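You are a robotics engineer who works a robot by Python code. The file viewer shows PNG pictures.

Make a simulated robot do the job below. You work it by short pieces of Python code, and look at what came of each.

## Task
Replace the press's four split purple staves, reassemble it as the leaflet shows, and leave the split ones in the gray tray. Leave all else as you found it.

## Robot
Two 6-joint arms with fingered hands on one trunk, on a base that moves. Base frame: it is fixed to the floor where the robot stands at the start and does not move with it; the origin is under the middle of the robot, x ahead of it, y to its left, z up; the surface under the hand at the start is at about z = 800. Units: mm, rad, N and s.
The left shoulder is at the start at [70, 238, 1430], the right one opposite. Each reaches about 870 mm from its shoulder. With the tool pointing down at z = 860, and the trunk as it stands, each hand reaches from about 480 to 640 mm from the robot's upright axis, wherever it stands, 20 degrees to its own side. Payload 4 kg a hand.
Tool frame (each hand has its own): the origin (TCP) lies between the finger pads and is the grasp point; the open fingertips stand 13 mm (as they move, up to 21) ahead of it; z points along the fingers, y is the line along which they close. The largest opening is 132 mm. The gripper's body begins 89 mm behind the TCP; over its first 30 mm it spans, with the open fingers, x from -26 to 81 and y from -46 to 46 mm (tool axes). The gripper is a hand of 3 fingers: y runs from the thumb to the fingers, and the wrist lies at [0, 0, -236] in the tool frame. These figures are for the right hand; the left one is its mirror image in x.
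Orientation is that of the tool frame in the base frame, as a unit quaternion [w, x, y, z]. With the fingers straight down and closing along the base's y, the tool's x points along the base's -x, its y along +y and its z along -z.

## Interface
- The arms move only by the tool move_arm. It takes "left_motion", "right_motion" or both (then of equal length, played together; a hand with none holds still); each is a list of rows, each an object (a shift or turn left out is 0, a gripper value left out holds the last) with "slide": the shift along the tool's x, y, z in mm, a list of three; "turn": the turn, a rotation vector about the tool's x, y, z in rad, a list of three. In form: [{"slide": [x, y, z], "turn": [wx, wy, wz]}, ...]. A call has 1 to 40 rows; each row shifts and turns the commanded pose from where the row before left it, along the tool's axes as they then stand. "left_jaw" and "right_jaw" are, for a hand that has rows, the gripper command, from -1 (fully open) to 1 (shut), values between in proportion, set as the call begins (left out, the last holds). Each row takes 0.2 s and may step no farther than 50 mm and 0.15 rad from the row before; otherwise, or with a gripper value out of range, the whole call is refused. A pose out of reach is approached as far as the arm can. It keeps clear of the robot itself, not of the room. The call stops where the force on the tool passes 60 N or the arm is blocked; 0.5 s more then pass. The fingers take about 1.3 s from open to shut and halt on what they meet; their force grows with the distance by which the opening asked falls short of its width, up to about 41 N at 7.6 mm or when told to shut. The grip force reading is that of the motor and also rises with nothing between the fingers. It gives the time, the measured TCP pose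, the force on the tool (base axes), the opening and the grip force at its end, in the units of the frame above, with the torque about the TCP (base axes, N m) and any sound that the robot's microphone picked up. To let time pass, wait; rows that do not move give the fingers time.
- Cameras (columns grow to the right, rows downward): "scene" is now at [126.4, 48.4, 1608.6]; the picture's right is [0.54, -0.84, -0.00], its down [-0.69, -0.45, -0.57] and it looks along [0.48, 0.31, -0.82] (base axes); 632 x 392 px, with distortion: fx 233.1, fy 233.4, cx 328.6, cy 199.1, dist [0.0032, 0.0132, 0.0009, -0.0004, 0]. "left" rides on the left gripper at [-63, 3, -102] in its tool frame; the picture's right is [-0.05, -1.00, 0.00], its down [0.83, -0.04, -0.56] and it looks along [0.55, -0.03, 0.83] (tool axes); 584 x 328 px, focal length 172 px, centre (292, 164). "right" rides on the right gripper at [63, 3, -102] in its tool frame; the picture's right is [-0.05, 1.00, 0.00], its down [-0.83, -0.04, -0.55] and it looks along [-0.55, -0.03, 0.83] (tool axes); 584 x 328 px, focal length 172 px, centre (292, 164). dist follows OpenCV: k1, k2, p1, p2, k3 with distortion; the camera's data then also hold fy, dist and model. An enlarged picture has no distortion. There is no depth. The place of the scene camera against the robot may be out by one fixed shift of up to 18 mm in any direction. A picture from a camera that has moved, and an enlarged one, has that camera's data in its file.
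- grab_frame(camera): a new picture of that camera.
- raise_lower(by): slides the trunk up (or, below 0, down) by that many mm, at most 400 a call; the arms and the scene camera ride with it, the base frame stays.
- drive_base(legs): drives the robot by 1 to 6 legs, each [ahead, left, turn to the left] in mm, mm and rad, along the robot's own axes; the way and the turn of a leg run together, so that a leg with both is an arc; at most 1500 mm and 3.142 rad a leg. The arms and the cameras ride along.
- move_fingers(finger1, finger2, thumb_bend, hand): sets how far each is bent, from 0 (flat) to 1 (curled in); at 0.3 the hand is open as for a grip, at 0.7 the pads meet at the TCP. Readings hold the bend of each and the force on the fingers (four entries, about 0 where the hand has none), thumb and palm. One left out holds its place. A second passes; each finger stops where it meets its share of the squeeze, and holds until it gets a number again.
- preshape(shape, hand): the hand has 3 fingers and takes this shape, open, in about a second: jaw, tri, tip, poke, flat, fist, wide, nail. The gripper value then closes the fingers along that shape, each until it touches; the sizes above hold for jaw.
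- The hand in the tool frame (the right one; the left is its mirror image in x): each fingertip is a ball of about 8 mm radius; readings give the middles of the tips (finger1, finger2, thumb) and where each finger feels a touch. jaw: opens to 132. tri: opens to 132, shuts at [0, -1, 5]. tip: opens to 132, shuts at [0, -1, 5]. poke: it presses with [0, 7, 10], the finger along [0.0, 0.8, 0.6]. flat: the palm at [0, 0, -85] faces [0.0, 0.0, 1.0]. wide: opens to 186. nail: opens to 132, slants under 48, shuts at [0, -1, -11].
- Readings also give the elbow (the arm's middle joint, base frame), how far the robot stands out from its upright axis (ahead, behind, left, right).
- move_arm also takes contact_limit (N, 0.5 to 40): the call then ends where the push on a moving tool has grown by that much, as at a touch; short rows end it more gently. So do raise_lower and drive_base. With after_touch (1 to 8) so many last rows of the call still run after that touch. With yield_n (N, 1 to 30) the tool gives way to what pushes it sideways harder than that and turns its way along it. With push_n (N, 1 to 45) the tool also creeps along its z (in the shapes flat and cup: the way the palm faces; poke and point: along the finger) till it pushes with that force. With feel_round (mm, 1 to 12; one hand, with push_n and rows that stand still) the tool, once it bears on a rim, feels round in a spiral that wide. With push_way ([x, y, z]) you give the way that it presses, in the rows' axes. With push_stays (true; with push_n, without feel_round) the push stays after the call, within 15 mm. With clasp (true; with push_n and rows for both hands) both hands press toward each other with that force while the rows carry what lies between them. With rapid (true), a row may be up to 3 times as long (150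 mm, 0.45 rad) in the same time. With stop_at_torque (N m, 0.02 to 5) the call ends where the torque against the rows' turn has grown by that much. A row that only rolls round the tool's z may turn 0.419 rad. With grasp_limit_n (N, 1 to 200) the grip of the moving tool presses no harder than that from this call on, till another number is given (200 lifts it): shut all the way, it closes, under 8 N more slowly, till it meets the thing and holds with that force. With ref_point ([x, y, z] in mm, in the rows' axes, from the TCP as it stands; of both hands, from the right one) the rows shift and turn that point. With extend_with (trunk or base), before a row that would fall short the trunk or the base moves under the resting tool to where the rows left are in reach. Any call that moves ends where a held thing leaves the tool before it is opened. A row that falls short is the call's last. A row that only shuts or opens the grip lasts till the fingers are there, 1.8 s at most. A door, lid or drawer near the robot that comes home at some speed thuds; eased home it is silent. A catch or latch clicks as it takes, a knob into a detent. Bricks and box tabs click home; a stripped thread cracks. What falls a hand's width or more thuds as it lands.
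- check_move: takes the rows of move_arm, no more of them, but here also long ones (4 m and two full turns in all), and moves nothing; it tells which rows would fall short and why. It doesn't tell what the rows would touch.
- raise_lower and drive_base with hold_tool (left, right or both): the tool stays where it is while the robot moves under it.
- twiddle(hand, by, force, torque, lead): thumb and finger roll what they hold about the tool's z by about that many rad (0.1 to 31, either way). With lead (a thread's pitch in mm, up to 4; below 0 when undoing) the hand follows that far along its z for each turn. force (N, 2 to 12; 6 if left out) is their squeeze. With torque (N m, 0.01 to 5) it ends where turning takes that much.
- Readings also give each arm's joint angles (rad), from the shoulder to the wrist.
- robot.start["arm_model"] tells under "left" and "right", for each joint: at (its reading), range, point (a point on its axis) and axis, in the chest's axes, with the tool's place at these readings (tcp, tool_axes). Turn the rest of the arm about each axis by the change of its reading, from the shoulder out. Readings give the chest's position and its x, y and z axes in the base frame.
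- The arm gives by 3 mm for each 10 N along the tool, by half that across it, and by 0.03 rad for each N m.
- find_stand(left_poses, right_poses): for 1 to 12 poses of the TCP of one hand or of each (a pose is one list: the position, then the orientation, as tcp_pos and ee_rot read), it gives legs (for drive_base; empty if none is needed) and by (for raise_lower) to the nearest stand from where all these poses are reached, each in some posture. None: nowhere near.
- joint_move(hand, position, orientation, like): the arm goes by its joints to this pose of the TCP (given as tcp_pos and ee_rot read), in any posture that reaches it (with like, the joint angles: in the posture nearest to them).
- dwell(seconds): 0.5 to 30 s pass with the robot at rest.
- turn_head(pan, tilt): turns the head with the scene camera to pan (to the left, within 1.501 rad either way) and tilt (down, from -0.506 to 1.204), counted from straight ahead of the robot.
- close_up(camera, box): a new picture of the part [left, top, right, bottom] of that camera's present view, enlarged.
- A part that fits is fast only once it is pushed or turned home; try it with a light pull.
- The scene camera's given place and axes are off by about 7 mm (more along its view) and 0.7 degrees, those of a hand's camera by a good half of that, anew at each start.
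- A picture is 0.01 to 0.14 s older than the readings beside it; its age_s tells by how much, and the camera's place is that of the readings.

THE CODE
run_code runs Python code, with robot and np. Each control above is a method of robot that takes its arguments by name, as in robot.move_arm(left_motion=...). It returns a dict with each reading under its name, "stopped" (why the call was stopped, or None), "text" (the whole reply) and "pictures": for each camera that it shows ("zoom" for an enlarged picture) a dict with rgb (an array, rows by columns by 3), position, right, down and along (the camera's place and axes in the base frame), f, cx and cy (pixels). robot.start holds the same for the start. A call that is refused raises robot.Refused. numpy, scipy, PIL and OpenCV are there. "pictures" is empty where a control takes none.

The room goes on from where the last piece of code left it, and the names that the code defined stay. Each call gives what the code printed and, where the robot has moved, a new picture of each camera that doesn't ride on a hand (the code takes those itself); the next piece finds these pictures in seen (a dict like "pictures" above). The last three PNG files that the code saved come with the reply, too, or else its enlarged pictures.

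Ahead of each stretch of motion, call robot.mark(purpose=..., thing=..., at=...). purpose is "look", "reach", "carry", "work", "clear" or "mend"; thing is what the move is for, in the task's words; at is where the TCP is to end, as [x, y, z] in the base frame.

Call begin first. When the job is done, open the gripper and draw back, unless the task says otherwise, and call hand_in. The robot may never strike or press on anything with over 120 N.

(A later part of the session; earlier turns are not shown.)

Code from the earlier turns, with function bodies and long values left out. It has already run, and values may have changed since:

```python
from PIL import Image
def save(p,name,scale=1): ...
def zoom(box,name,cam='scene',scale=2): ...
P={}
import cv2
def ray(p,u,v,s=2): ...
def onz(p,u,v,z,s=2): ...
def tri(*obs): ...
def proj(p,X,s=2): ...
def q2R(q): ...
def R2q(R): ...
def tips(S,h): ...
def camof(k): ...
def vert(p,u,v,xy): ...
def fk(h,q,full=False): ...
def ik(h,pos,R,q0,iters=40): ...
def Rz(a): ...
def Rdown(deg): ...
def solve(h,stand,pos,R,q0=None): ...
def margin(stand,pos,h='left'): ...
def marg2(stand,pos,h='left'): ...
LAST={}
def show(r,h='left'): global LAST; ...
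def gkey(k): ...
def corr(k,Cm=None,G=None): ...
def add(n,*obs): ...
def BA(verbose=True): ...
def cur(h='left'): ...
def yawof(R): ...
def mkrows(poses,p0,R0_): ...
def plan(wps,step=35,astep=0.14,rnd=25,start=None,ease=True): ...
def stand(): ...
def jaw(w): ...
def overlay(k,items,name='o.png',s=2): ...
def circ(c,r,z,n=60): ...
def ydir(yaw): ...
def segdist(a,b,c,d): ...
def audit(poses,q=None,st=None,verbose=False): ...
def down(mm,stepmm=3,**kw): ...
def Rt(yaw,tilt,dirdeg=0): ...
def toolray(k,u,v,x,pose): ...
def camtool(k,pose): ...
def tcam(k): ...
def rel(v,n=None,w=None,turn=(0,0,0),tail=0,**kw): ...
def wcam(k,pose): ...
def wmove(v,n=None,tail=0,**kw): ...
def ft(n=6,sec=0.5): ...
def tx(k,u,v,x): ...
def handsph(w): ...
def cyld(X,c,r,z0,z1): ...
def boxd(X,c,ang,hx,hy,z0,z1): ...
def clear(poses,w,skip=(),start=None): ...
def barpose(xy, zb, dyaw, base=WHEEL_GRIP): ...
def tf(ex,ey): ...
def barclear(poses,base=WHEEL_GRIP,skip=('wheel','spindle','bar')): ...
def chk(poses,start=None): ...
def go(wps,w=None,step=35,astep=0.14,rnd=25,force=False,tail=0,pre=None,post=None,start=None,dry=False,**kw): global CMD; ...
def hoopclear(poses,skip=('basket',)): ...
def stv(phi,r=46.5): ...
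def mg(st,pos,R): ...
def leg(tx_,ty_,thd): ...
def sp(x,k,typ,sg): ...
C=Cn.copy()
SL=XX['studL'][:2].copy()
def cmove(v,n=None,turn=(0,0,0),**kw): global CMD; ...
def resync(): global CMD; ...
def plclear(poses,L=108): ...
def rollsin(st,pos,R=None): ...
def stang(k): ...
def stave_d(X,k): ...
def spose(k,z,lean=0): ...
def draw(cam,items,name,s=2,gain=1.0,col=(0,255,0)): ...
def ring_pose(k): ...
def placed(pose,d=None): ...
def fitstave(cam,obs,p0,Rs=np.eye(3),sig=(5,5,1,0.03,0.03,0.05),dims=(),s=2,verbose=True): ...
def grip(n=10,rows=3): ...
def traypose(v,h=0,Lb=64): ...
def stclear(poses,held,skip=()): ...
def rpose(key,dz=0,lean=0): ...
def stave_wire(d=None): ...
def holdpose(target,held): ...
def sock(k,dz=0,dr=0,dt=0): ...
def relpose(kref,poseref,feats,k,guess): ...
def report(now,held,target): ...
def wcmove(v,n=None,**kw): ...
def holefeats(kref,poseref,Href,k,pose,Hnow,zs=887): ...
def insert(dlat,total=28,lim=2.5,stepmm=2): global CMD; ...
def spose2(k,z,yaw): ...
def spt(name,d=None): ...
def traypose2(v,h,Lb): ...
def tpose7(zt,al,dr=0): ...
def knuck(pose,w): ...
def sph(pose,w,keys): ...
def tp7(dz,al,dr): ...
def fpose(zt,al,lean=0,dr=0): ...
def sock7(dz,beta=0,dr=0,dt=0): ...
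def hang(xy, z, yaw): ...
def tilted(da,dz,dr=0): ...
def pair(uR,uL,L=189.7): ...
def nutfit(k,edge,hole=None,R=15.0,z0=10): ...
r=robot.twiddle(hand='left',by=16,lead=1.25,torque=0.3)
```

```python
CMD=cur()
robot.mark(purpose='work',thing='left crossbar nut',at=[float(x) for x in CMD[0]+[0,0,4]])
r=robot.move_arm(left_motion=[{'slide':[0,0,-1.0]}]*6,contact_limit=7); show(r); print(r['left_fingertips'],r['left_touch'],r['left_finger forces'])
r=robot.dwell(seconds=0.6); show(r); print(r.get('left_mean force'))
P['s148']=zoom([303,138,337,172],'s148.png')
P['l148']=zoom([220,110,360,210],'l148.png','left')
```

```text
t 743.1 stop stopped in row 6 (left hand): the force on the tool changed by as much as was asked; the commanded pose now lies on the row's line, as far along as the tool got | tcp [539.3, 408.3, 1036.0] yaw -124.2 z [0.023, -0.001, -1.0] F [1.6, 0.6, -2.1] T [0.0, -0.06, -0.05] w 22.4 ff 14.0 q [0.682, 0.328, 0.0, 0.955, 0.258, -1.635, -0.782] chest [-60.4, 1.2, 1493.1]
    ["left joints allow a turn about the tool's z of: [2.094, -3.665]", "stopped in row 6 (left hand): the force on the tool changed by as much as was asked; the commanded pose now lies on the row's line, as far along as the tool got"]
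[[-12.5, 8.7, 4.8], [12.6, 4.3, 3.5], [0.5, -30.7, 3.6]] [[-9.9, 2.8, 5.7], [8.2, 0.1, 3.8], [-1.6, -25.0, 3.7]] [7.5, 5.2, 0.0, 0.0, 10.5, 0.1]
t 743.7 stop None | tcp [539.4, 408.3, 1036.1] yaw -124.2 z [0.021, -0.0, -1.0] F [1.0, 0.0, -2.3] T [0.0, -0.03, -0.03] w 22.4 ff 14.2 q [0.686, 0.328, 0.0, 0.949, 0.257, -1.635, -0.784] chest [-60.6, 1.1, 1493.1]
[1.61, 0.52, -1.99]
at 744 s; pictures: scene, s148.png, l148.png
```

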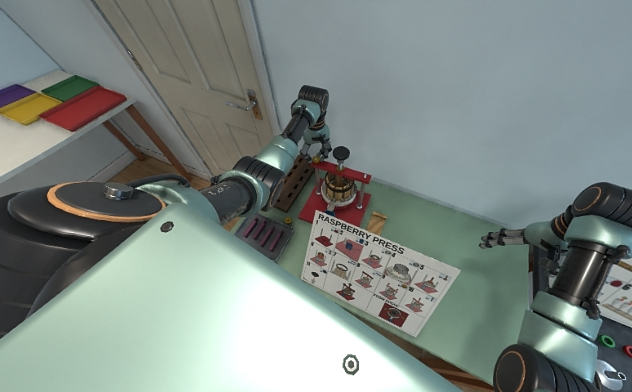

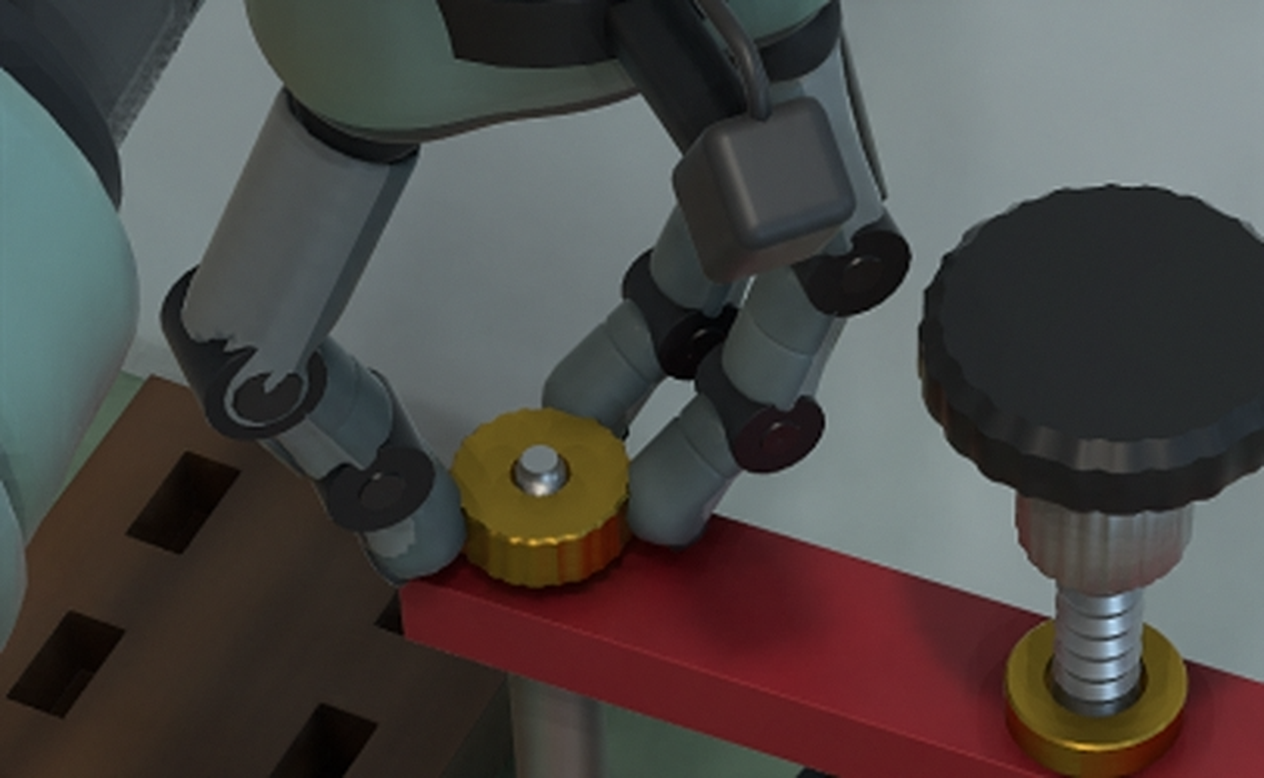

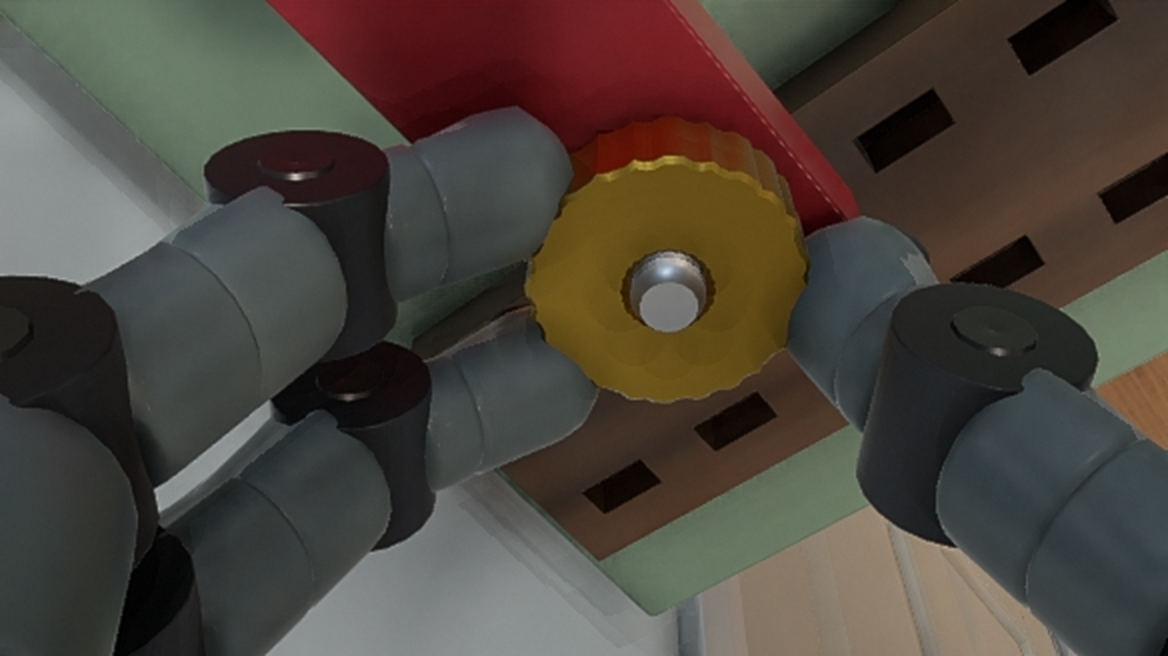

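```python
P['s149']=zoom([305,145,385,205],'s149.png')
a=np.asarray(P['s149']['rgb']).astype(float); b=np.asarray(P['s140']['rgb']).astype(float)
g=lambda x:cv2.cvtColor(x.astype(np.uint8),cv2.COLOR_RGB2GRAY).astype(np.float32)
for nm,(x0,y0,x1,y1) in {'wheel':(225,0,360,125),'bush':(250,122,320,180),'right end':(420,170,500,260),'ring':(200,230,400,380),'postR base':(400,300,500,389)}.items():
    print(nm,np.round(cv2.phaseCorrelate(g(b)[y0:y1,x0:x1].copy(),g(a)[y0:y1,x0:x1].copy())[0],2))
Image.fromarray(np.clip(np.abs(a-b)*3,0,255).astype(np.uint8)).resize((1264,778),Image.LANCZOS).save('o.png')
x=nutfit('l148',[(524,285),(808,285),(668,157),(665,402)],(668,291),R=14.5,z0=0)
```

```text
wheel [0.52 0.24]
bush [-0.37  1.09]
right end [-0.13  1.37]
ring [-0.05  0.33]
postR base [0.05 0.19]
nut top in tool [ -4.35 -10.26  -1.74] [ 0.04  0.04 -0.04 -0.04] hole [ -4.01 -10.51  -1.74]
at 744 s; pictures: s149.png, o.png
```

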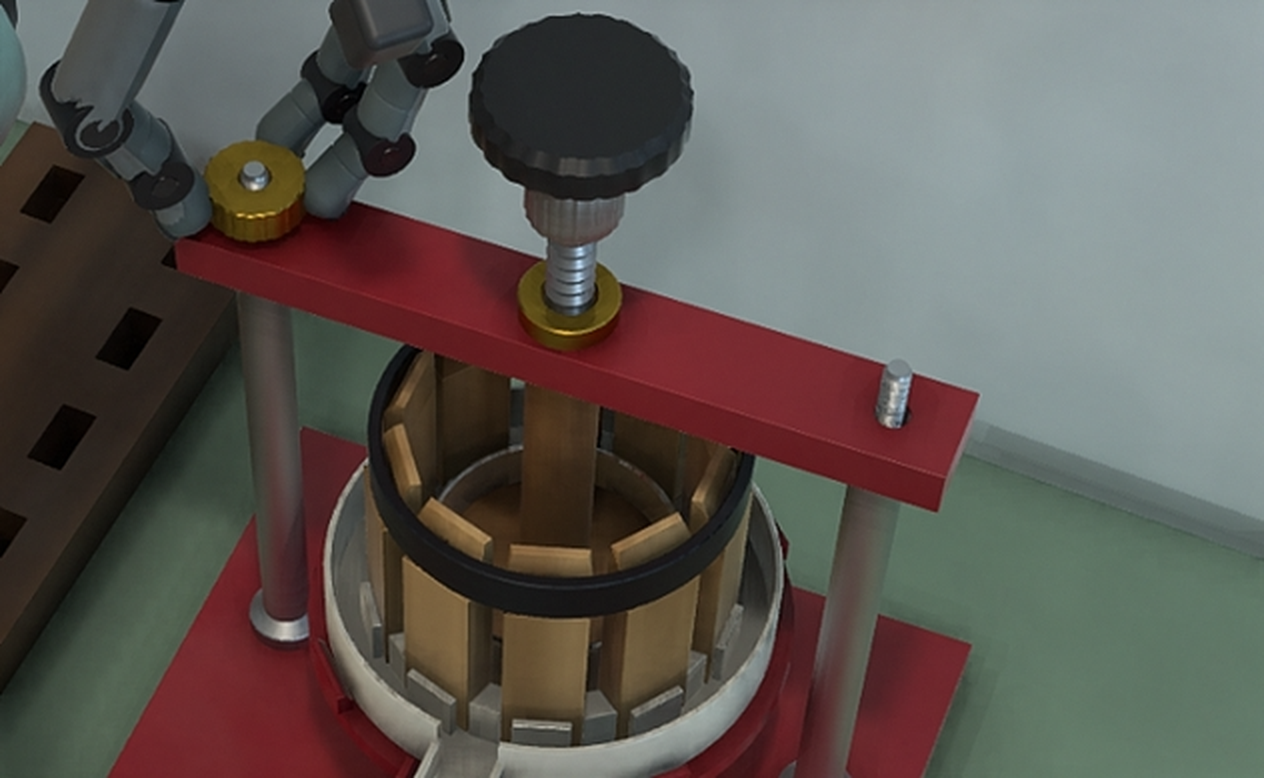

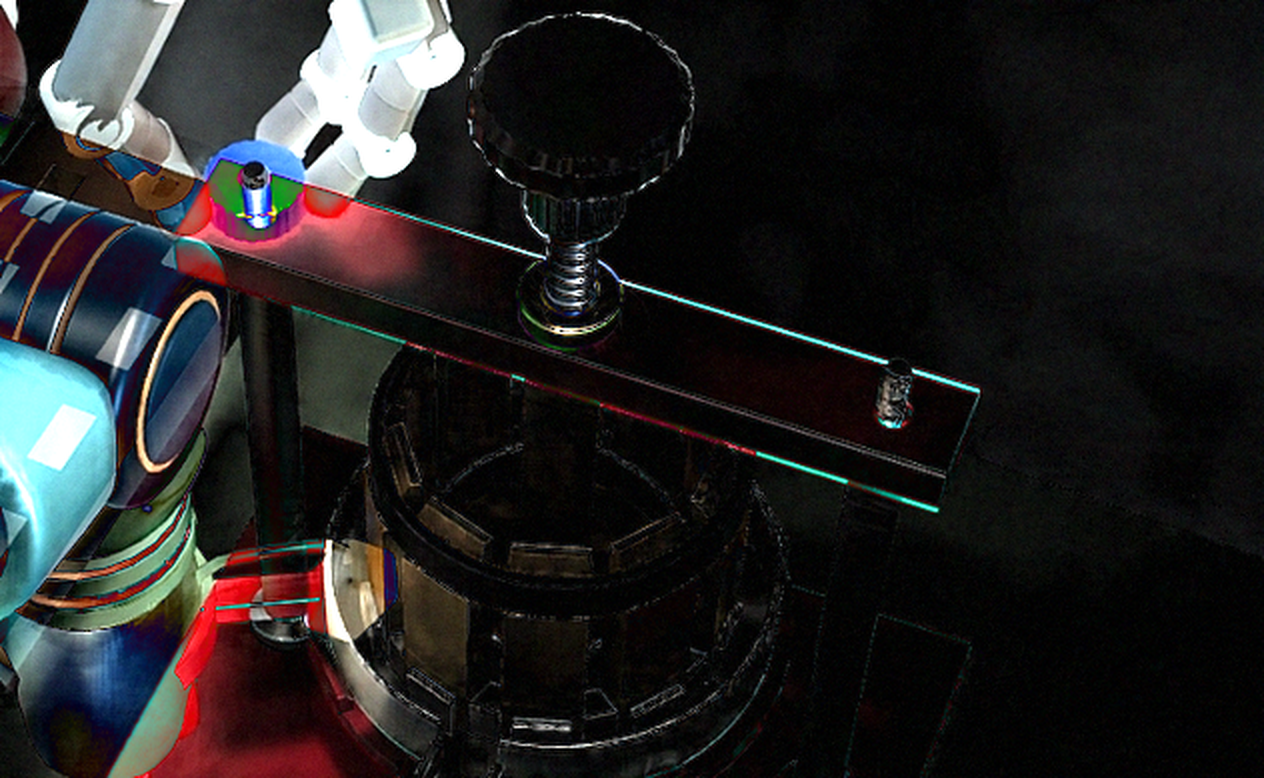

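```python
for k in sorted(P):
    if k[0] in 'rs': print(k,round(P[k]['f']),np.round(P[k]['position']),np.round(proj(P[k],[[*C,1006]],1)[0]),end=' | ')
im=Image.new('RGB',(1168,984))
for i,k in enumerate(('r33','r34','r35','r43','l34','l35')):
    im.paste(Image.fromarray(np.asarray(P[k]['rgb']).astype(np.uint8)).resize((584,328)),((i%2)*584,(i//2)*328))
im.save('o.png')
P['s150']=zoom([330,143,354,183],'s150.png')
```

```text
r0 172 [ 480. -233. 1131.] [1066.  107.] | r1 375 [ 480. -233. 1131.] [1637.  233.] | r33 375 [ 416. -233. 1190.] [948. 324.] | r34 375 [ 416. -233. 1192.] [949. 321.] | r35 375 [ 416. -234. 1192.] [948. 321.] | r43 172 [ 416. -233. 1192.] [750. 147.] | s1 1816 [ 126.   48. 1609.] [296. 301.] | s10 3034 [ 127.   48. 1671.] [ 685. -130.] | s100 2840 [ 156.  106. 1671.] [ 27. 261.] | s101 2066 [ 156.  105. 1671.] [123. 216.] | s102 1816 [ 155.  107. 1671.] [273. 127.] | s109 2525 [ 156.  106. 1671.] [ 81. 178.] | s111 2525 [ 156.  106. 1671.] [ 81. 178.] | s112 1816 [ 156.  106. 1671.] [240. 159.] | s113 868 [ 156.  106. 1671.] [  57. -152.] | s114 1630 [ 156.  106. 1671.] [  98. -388.] | s115 1307 [ 156.  106. 1671.] [-256. -382.] | s116 1816 [ 155.  105. 1671.] [271. 127.] | s118 1515 [ 156.  106. 1671.] [279. 171.] | s119 2676 [ 156.  106. 1671.] [251. 131.] | s122 1816 [ 155.  107. 1671.] [273. 127.] | s125 1816 [ 156.  106. 1671.] [271. 128.] | s126 2676 [ 156.  106. 1671.] [250. 131.] | s128 2676 [ 156.  106. 1671.] [251. 130.] | s13 1135 [ 128.   47. 1671.] [209. 268.] | s132 1135 [  62.   48. 1671.] [306. 208.] | s136 2833 [  62.   48. 1671.] [-14. 241.] | s138 1515 [  62.   48. 1671.] [270. 213.] | s140 1515 [  60.   48. 1671.] [270. 212.] | s143 3034 [  61.   48. 1671.] [549. 491.] | s144 3034 [  62.   48. 1671.] [549. 491.] | s145 3034 [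  61.   48. 1671.] [549. 491.] | s146 2670 [  62.   48. 1671.] [522. 455.] | s147 1135 [  62.   48. 1671.] [306. 208.] | s148 2670 [  62.   48. 1671.] [522. 456.] | s149 1515 [  62.   48. 1671.] [270. 213.] | s15 2272 [ 128.   47. 1671.] [ 54. 292.] | s16 2272 [ 128.   47. 1671.] [ 54. 292.] | s19 1212 [ 126.   48. 1672.] [282. 208.] | s2 1819 [ 126.   48. 1609.] [296.  28.] | s23 1135 [ 128.   47. 1671.] [259. 268.] | s24 1135 [ 128.   47. 1671.] [259. 268.] | s25 1135 [ 128.   47. 1671.] [259. 268.] | s26 1135 [ 128.   47. 1672.] [258. 268.] | s27 1404 [ 128.   47. 1672.] [ 395. -331.] | s28 1136 [ 127.   47. 1672.] [283. 341.] | s3 650 [ 126.   48. 1609.] [367. 136.] | s30 1135 [ 129.   48. 1671.] [283. 268.] | s31 1135 [  64.   48. 1671.] [329. 307.] | s33 1298 [  63.   48. 1671.] [276. 239.] | s34 1136 [  63.   47. 1671.] [110.  39.] | s39 1136 [  62.   47. 1671.] [305. 160.] | s4 572 [ 126.   48. 1609.] [190. -64.] | s41 1397 [  62.   47. 1671.] [303. 167.] | s45 1213 [ 155.  107. 1671.] [295. 137.] | s48 1816 [ 155.  107. 1671.] [273. 127.] | s5 1136 [ 126.   48. 1609.] [528. 188.] | s51 1515 [ 156.  106. 1671.] [286. 171.] | s55 1816 [ 156.  106. 1671.] [272. 128.] | s6 1009 [ 127.   48. 1672.] [374. 173.] | s61 3034 [ 155.  106. 1671.] [230. 186.] | s68 3034 [ 156.  106. 1671.] [229. 188.] | s69 3034 [ 156.  106. 1671.] [229. 187.] | s7 1135 [ 128.   48. 1671.] [356. 365.] | s70 1378 [ 156.  106. 1671.] [282. 156.] | s8 2268 [ 128.   48. 1671.] [494. 389.] | s82 1816 [ 154.  106. 1671.] [272. 127.] | s9 2268 [ 128.   48. 1671.] [494. 389.] | s95 3490 [ 155.  106. 1671.] [201.  20.] | s96 3490 [ 155.  106. 1671.] [200.  21.] | s97 2840 [ 156.  106. 1671.] [ 28. 321.] | s99 2840 [ 156.  106. 1671.] [ 27. 260.] | sl 1399 [ 126.   48. 1609.] [801. 650.] | sr 1400 [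 126.   48. 1609.] [-777. -156.] |
at 744 s; pictures: o.png, s150.png
```

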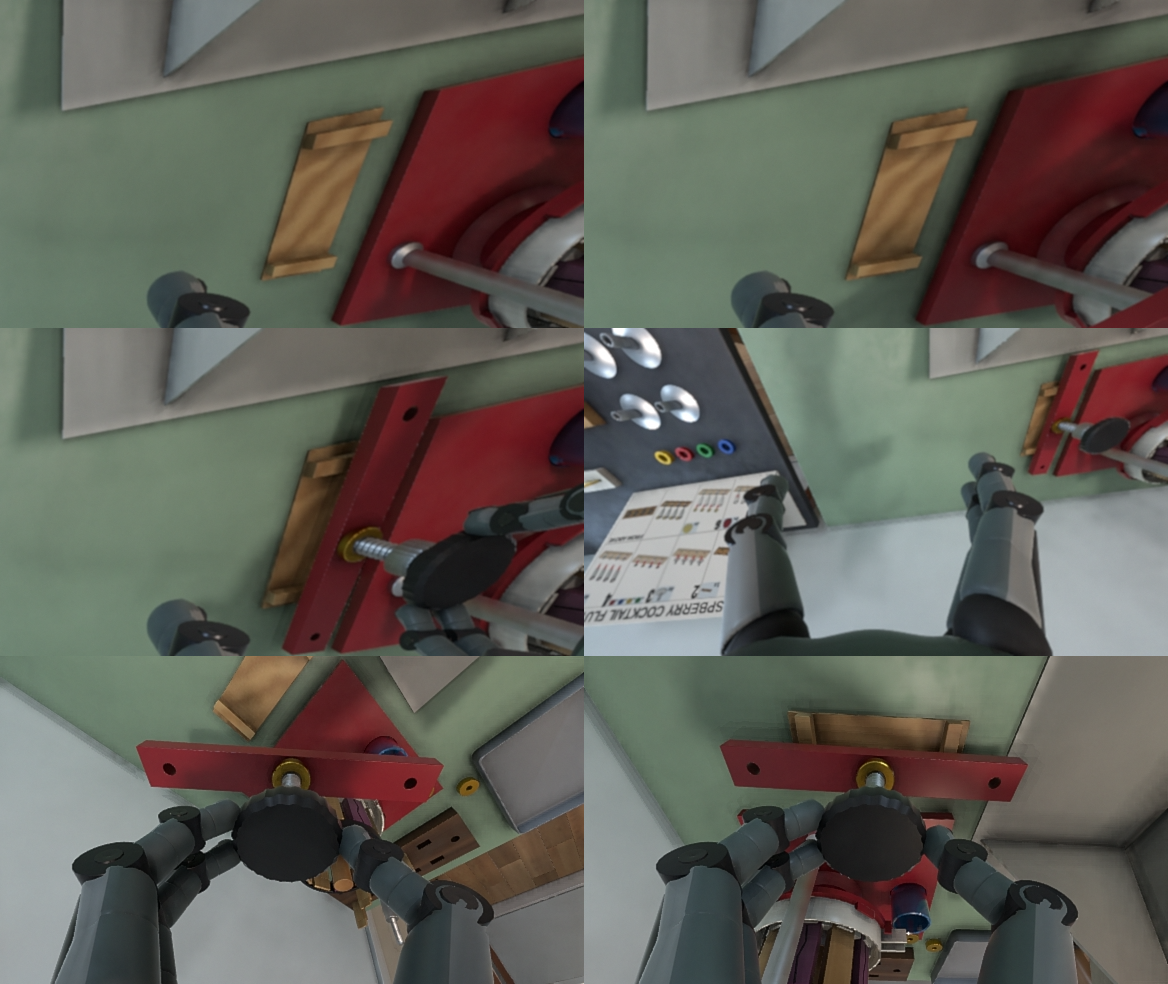

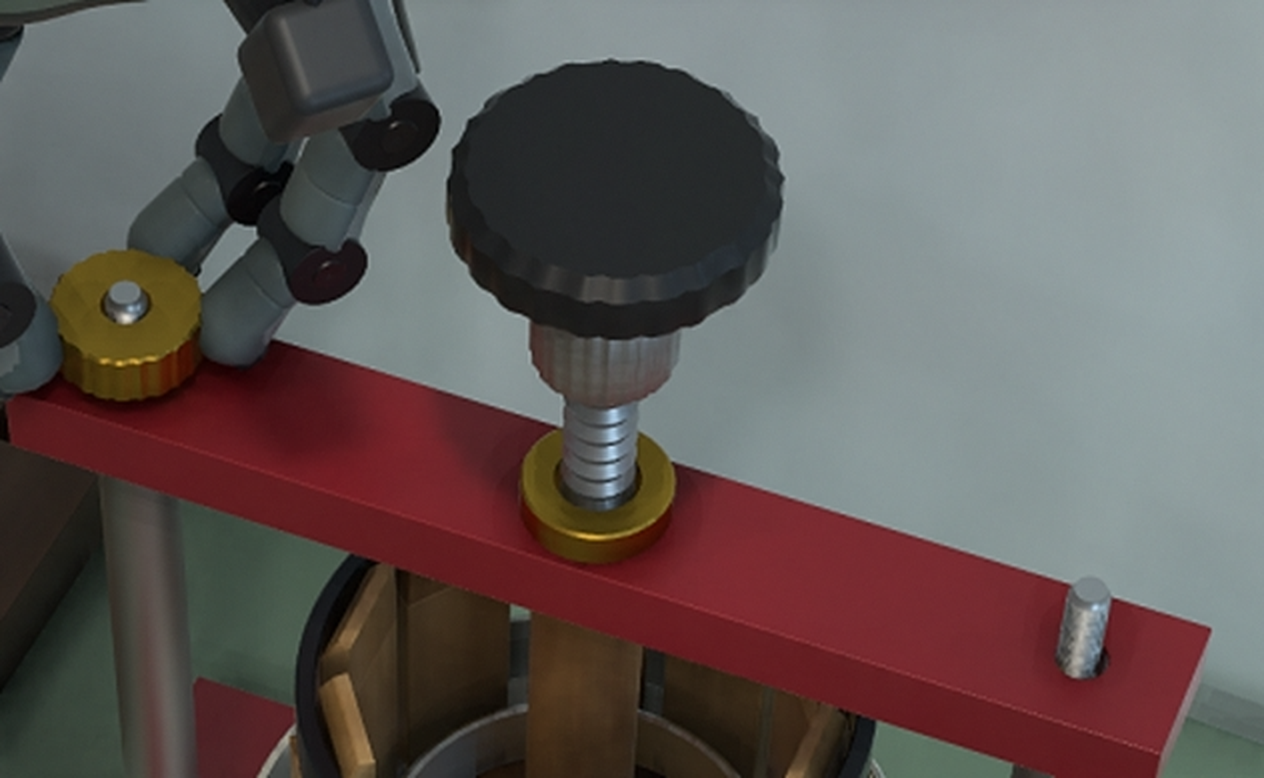

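```python
P['s151']=zoom([305,140,335,170],'s151.png')
G_={k:g(np.asarray(P[k]['rgb'])) for k in ('s143','s144','s145','s151')}
def shift(a,b,box):
    x0,y0,x1,y1=box; A=a[y0:y1,x0:x1].copy(); B=b[y0:y1,x0:x1].copy()
    W=np.eye(2,3,dtype=np.float32)
    try: cc,W=cv2.findTransformECC(cv2.GaussianBlur(A,(0,0),1),cv2.GaussianBlur(B,(0,0),1),W,cv2.MOTION_TRANSLATION,(3,200,1e-6))
    except Exception as e: return None
    return np.round(W[:,2],2).tolist(),round(cc,3)
for nm,box in {'wheel':(470,70,630,200),'wheel low':(470,200,630,270),'hub':(525,262,630,305),'thread':(555,310,612,365),'bush':(520,320,558,388),'bar end':(175,300,215,345),'rack':(10,220,110,300),'post':(235,362,310,388)}.items():
    print(nm,[shift(G_['s143'],G_[k],box) for k in ('s144','s145','s151')])
im=Image.new('RGB',(1200,990))
for i,k in enumerate(('s143','s151')):
    im.paste(Image.fromarray(np.asarray(P[k]['rgb']).astype(np.uint8)).crop((462,60,632,389)).resize((510,987),Image.LANCZOS),(i*600,0))
im.save('o.png')
```

```text
wheel [([-0.23000000417232513, 0.3700000047683716], 0.996), ([-0.09000000357627869, -0.07000000029802322], 0.998), ([1.1200000047683716, -1.440000057220459], 0.979)]
wheel low [([-0.09000000357627869, 0.38999998569488525], 0.993), ([-0.18000000715255737, -0.11999999731779099], 0.999), ([0.30000001192092896, -1.0700000524520874], 0.993)]
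hub [([-0.05000000074505806, 0.41999998688697815], 0.97), ([-0.15000000596046448, -0.15000000596046448], 0.996), ([-1.2899999618530273, 0.9900000095367432], 0.972)]
thread [([0.009999999776482582, 0.38999998569488525], 0.987), ([0.0, -0.20000000298023224], 0.992), ([-0.7300000190734863, 2.2799999713897705], 0.984)]
bush [([-0.009999999776482582, 0.25], 0.993), ([0.03999999910593033, -0.25], 0.991), ([-0.8399999737739563, 2.4200000762939453], 0.981)]
bar end [([-0.8999999761581421, 0.25], 0.619), ([-1.3200000524520874, 0.1599999964237213], 0.766), ([-0.5600000023841858, 4.449999809265137], 0.71)]
rack [([-0.09000000357627869, -0.05999999865889549], 0.993), ([0.18000000715255737, 0.07999999821186066], 0.997), ([-0.15000000596046448, 0.029999999329447746], 0.99)]
post [([-0.28999999165534973, 0.23000000417232513], 0.979), ([0.09000000357627869, 0.9599999785423279], 0.987), ([-0.38999998569488525, 1.159999966621399], 0.988)]
at 744 s; pictures: s151.png, o.png
```

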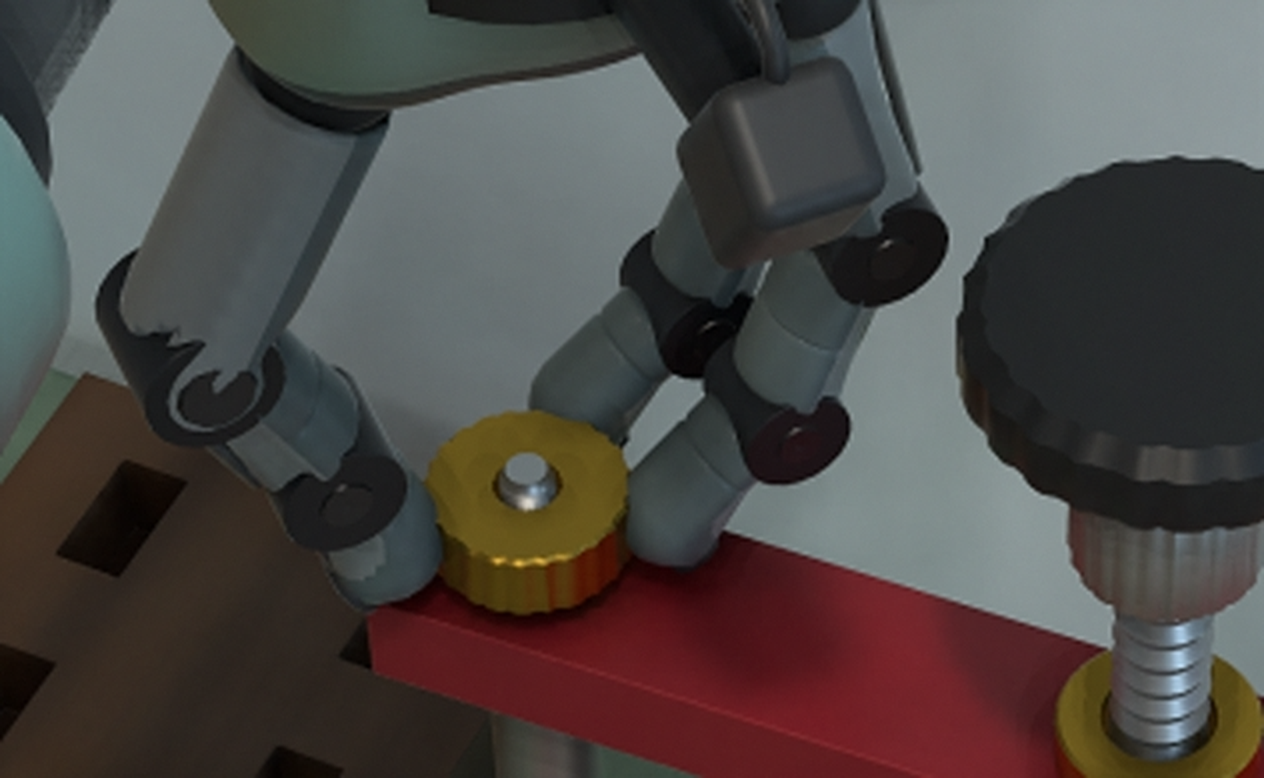

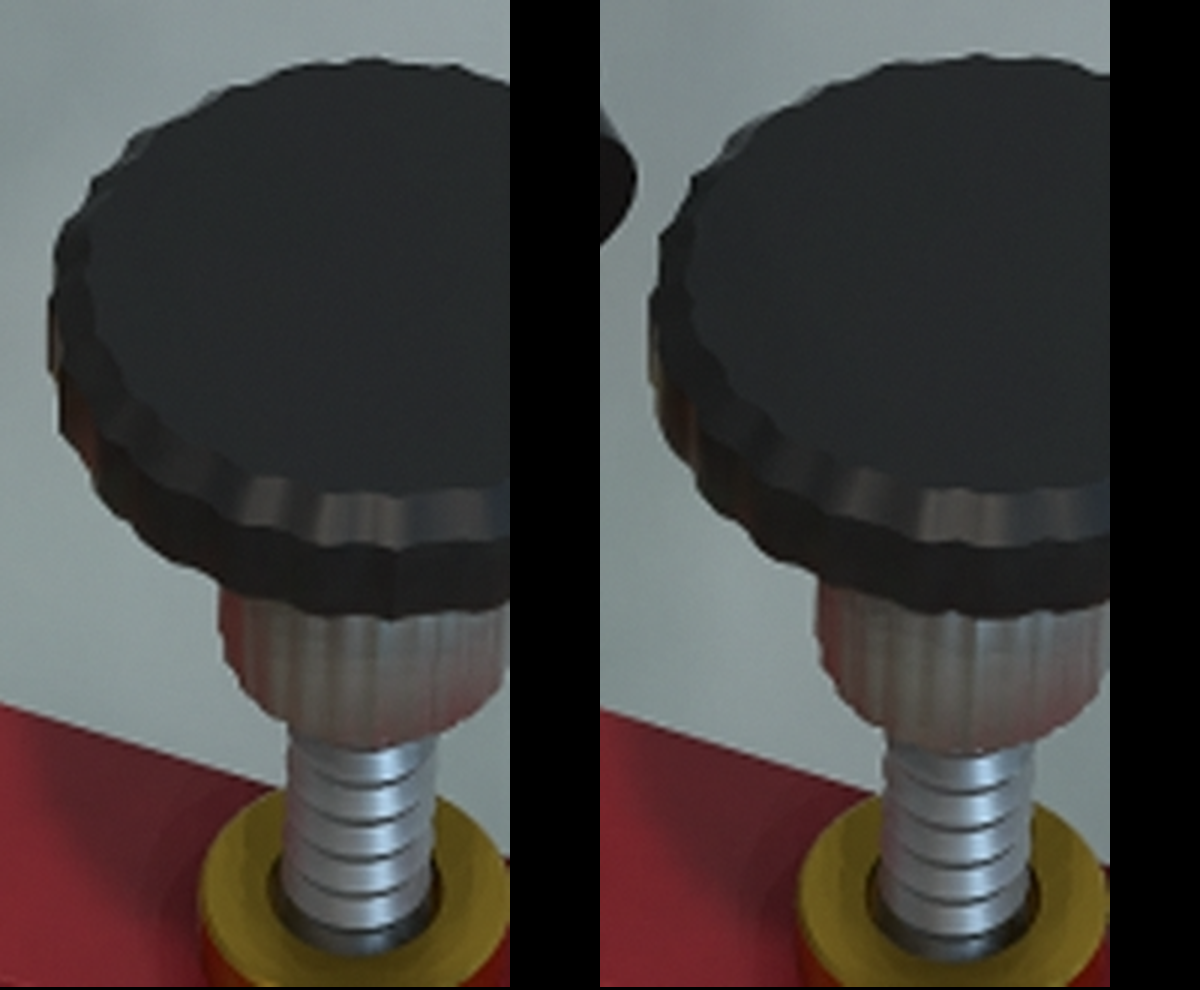

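```python
now=cur(); CMD=now
nutw=now[0]+now[1]@np.array([-4.1,-10.4,-1.5]); print('nut',nutw,SL)
for w in (22,36,50): print(w,sph(now,w,['wheel','spindle','bar']))
for yaw in range(-250,100,25):
    ps=(np.array([*SL,1037.5]),Rdown(yaw)); print(yaw,sph(ps,22,['wheel']),sph(ps,34,['wheel','bar']))
```

```text
nut [ 528.47  410.76 1037.37] [527.77 410.76]
22 {'wheel': 21.9, 'spindle': 34.7, 'bar': 1.8}
36 {'wheel': 21.2, 'spindle': 34.3, 'bar': 1.7}
50 {'wheel': 20.6, 'spindle': 34.1, 'bar': 1.5}
-250 {'wheel': 42.1} {'wheel': 42.3, 'bar': 5.4}
-225 {'wheel': 26.2} {'wheel': 25.7, 'bar': 3.5}
-200 {'wheel': 12.9} {'wheel': 10.9, 'bar': 3.5}
-175 {'wheel': 12.2} {'wheel': 9.5, 'bar': 3.5}
-150 {'wheel': 11.0} {'wheel': 8.5, 'bar': 3.5}
-125 {'wheel': 20.5} {'wheel': 19.4, 'bar': 3.5}
-100 {'wheel': 18.0} {'wheel': 18.0, 'bar': 4.2}
-75 {'wheel': 16.5} {'wheel': 16.5, 'bar': 6.1}
-50 {'wheel': 23.1} {'wheel': 23.1, 'bar': 3.9}
-25 {'wheel': 24.2} {'wheel': 22.7, 'bar': 3.5}
0 {'wheel': 13.3} {'wheel': 10.7, 'bar': 3.5}
25 {'wheel': 14.9} {'wheel': 12.5, 'bar': 3.5}
50 {'wheel': 28.1} {'wheel': 26.9, 'bar': 3.5}
75 {'wheel': 44.5} {'wheel': 44.5, 'bar': 3.8}
at 744 s; pictures: none, as the robot has not moved
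```

```python
import inspect
print(cur())
```

```text
(array([ 539.4,  408.3, 1036.1]), array([[ 0.56,  0.83,  0.02],
       [ 0.83, -0.56, -0.  ],
       [ 0.01,  0.02, -1.  ]]))
at 744 s; pictures: none, as the robot has not moved
```

```python
print([k for k in P.keys()][-20:])
r=robot.grab_frame(camera='left'); P['l152']=r['pictures']['left']; 
Image.fromarray(P['l152']['rgb']).resize((1168,656),Image.LANCZOS).save('a.png')
P['l153']=zoom([220,85,360,205],'b.png','left')
P['s152']=zoom([305,140,335,170],'c.png')
print(LAST['text'])
```

```text
['l139', 'l140', 's140', 'l141', 'l142', 'l143', 's143', 'l144', 's144', 'l145', 's145', 'l146', 's146', 's147', 'l147', 's148', 'l148', 's149', 's150', 's151']
clock: 743.7
left_tcp_pos: [539.4, 408.3, 1036.1]
left_ee_rot: [0.005, 0.884, 0.468, 0.009]
left_ft_force: [1.0, 0.0, -2.3]
left_mean force: [1.61, 0.52, -1.99]
left_ft_torque: [0.0, -0.03, -0.03]
left_grip_width: 22.4
left_finger_force: 14.2
left_shape: tip
left_bend: [0.7, 0.72, 0.56]
left_finger forces: [7.4, 5.0, 0.0, 0.1, 10.7, 0.1]
left_fingertips: [[-12.5, 8.7, 4.8], [12.6, 4.3, 3.5], [0.5, -30.7, 3.6]]
left_touch: [[-9.7, 3.0, 5.3], [7.3, -0.1, 4.5], [-2.4, -24.7, 4.5]]
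left_joint angles: [0.686, 0.328, 0.0, 0.949, 0.257, -1.635, -0.784]
left_elbow: [219.6, 342.6, 1274.6]
right_tcp_pos: [478.2, -237.1, 1089.3]
right_ee_rot: [0.0, 0.001, 1.0, -0.001]
right_ft_force: [-0.5, 0.1, 0.7]
right_mean force: [-0.52, -0.19, -0.13]
right_ft_torque: [-0.01, 0.0, -0.01]
right_grip_width: 131.9
right_finger_force: 0.0
right_shape: jaw
right_bend: [0.3, 0.3, 0.3]
right_finger forces: [0.0, 0.0, 0.0, 0.0, 0.0, 0.0]
right_fingertips: [[12.6, 73.2, 4.7], [-11.7, 74.2, 4.6], [0.1, -75.0, 3.9]]
right_joint angles: [0.473, 0.0, 0.0, 1.541, -0.002, -2.009, -1.571]
right_elbow: [173.7, -239.5, 1221.5]
trunk travel left (down, up): [-938.0, 2.0]
robot x, y, heading: [-64.7, 0.8, -0.004]
stands out: [656.0, 250.0, 457.0, 323.0]
chest position: [-60.6, 1.1, 1493.1]
chest axes: [[1.0, -0.0013, -0.0037], [0.0013, 1.0, -0.0009], [0.0037, 0.0009, 1.0]]
head pan, tilt: [0.572, 0.967]
at 744 s; pictures: a.png, b.png, c.png
```

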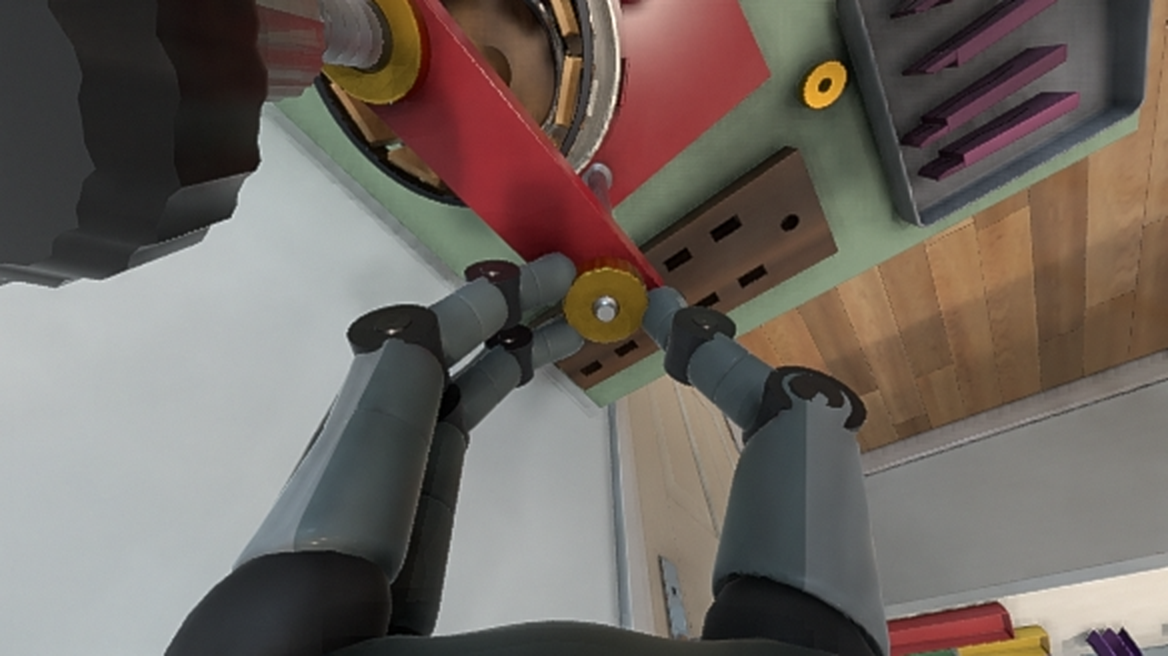

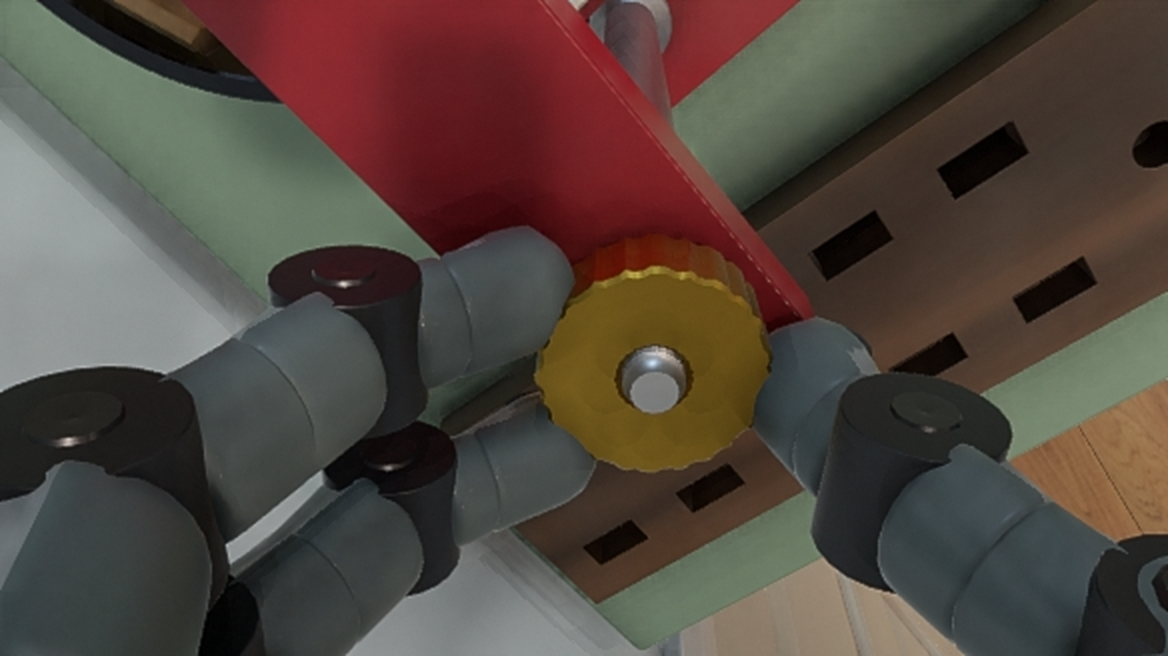

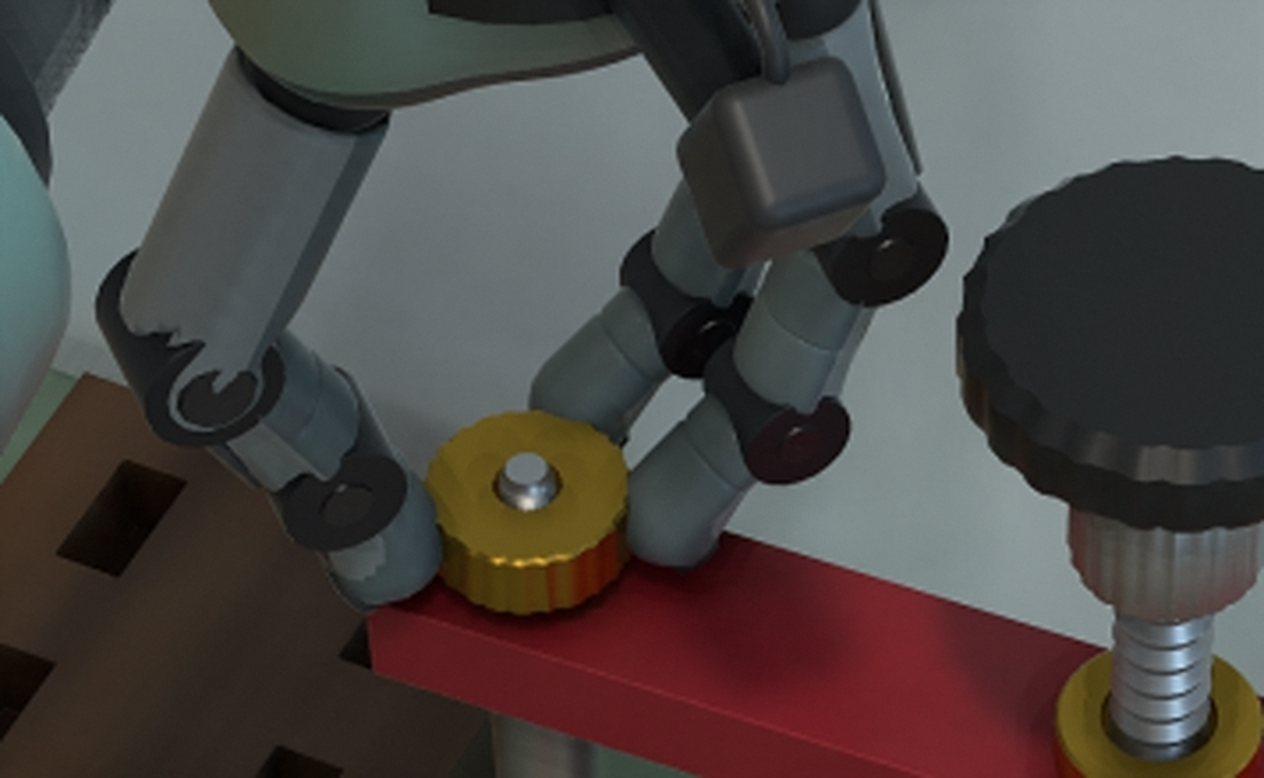

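```python
CMD=cur()
tgt=(np.array([528.4,410.8,1037.3]),Rdown(-124.2))
mid=(CMD[0]*0.5+tgt[0]*0.5,tgt[1])
clear([mid,tgt],[44],start=CMD)
robot.mark(purpose='mend',thing='left nut of the press',at=[float(x) for x in tgt[0]])
r=go([],w=44,pre=[CMD,mid,tgt],start=CMD,tail=1)
P['l154']=zoom([220,85,360,205],'b.png','left')
P['s154']=zoom([305,140,335,170],'c.png')
```

```text
clear: {'postL': (8.6, 0), 'wheel': (19.3, 1), 'bar': (1.9, 0)}
audit: n 3 err 0.0000 roll min 0.32 elbow min 0.91 pitch min -1.65 q6 -0.79..-0.79 leaflet 213
t 746.0 stop None | tcp [527.3, 409.4, 1036.7] yaw -124.1 z [0.001, -0.002, -1.0] F [0.4, 0.3, 0.1] T [0.0, 0.03, 0.0] w 42.8 ff 0.0 q [0.663, 0.339, 0.0, 0.988, 0.269, -1.672, -0.778] chest [-63.7, 1.6, 1491.8]
    ["left joints allow a turn about the tool's z of: [2.094, -3.665]"]
at 746 s; pictures: scene, b.png, c.png
```

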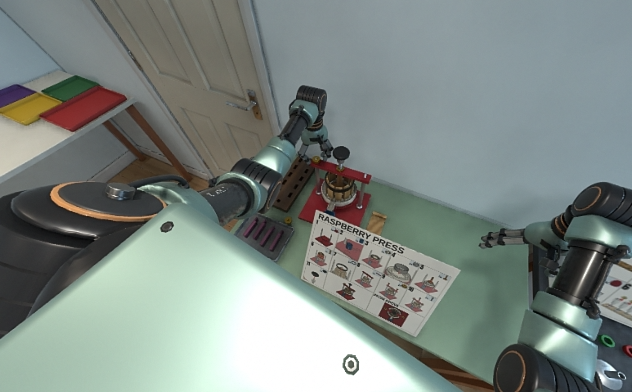

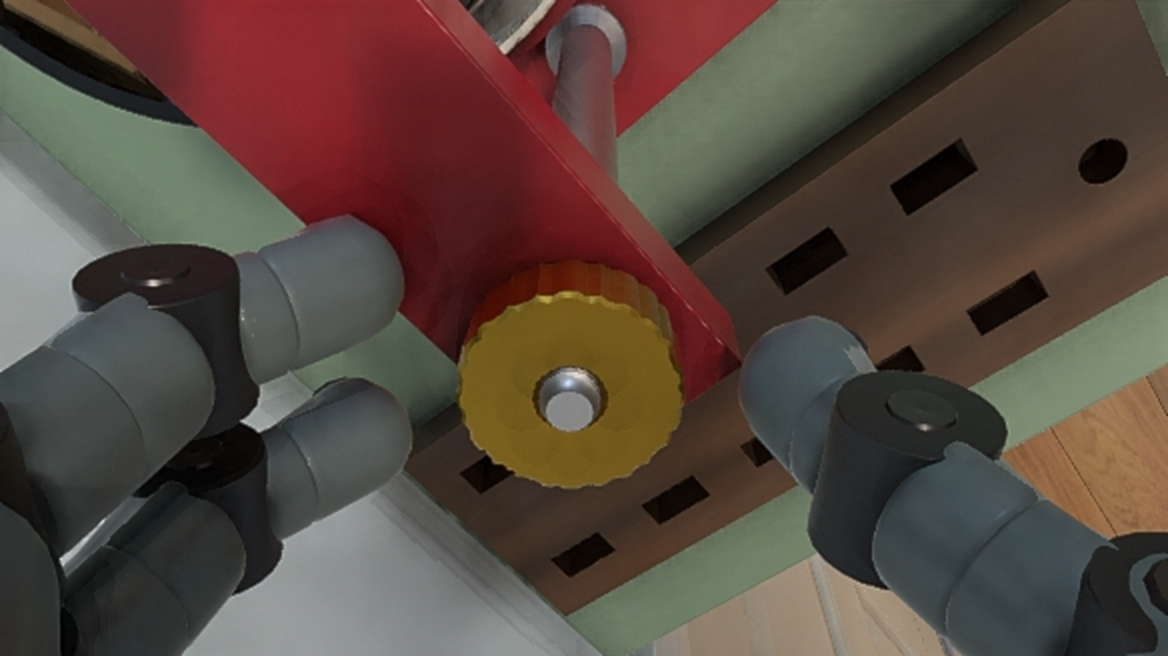

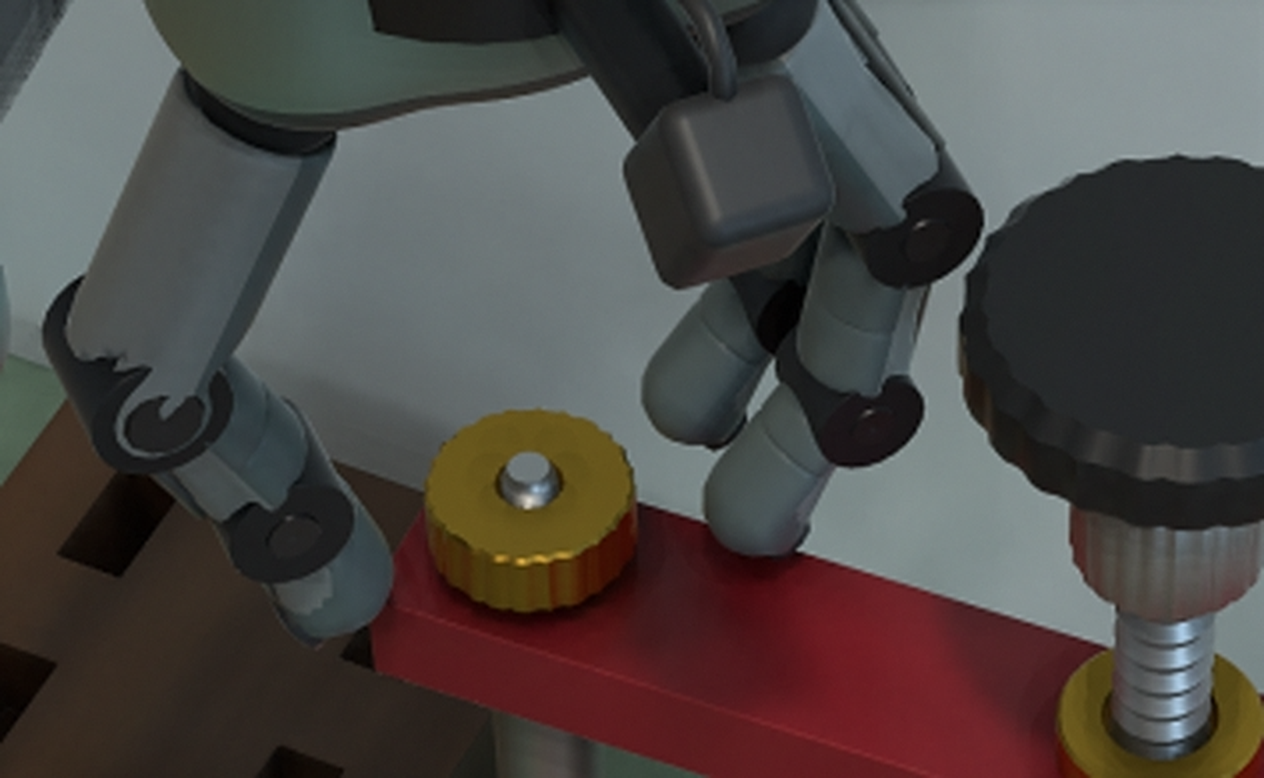

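```python
nutfit('l154',[(459,388),(683,395),(570,294),(572,487),(492,322),(650,320),(490,455),(650,458)],(569,398),R=14.5)
print([k for k in P if k.startswith('s')][:30])
def up(k,s=2): 
    a=P[k]['rgb']; return np.array(Image.fromarray(a).resize((a.shape[1]*s,a.shape[0]*s),Image.LANCZOS))
Image.fromarray(up('l7')).save('a.png'); Image.fromarray(up('l14')).save('b.png')
```

```text
nut top in tool [ 1.25 -0.46  1.94] [ 0.   -0.09 -0.02  0.18 -0.1   0.21 -0.01 -0.17] hole [ 1.54 -0.15  1.94]
['s1', 's2', 's3', 's4', 'sl', 'sr', 's5', 's6', 's7', 's8', 's9', 's10', 's13', 's15', 's16', 's19', 's23', 's24', 's25', 's26', 's27', 's28', 's30', 's31', 's33', 's34', 's39', 's41', 's45', 's48']
at 746 s; pictures: a.png, b.png
```

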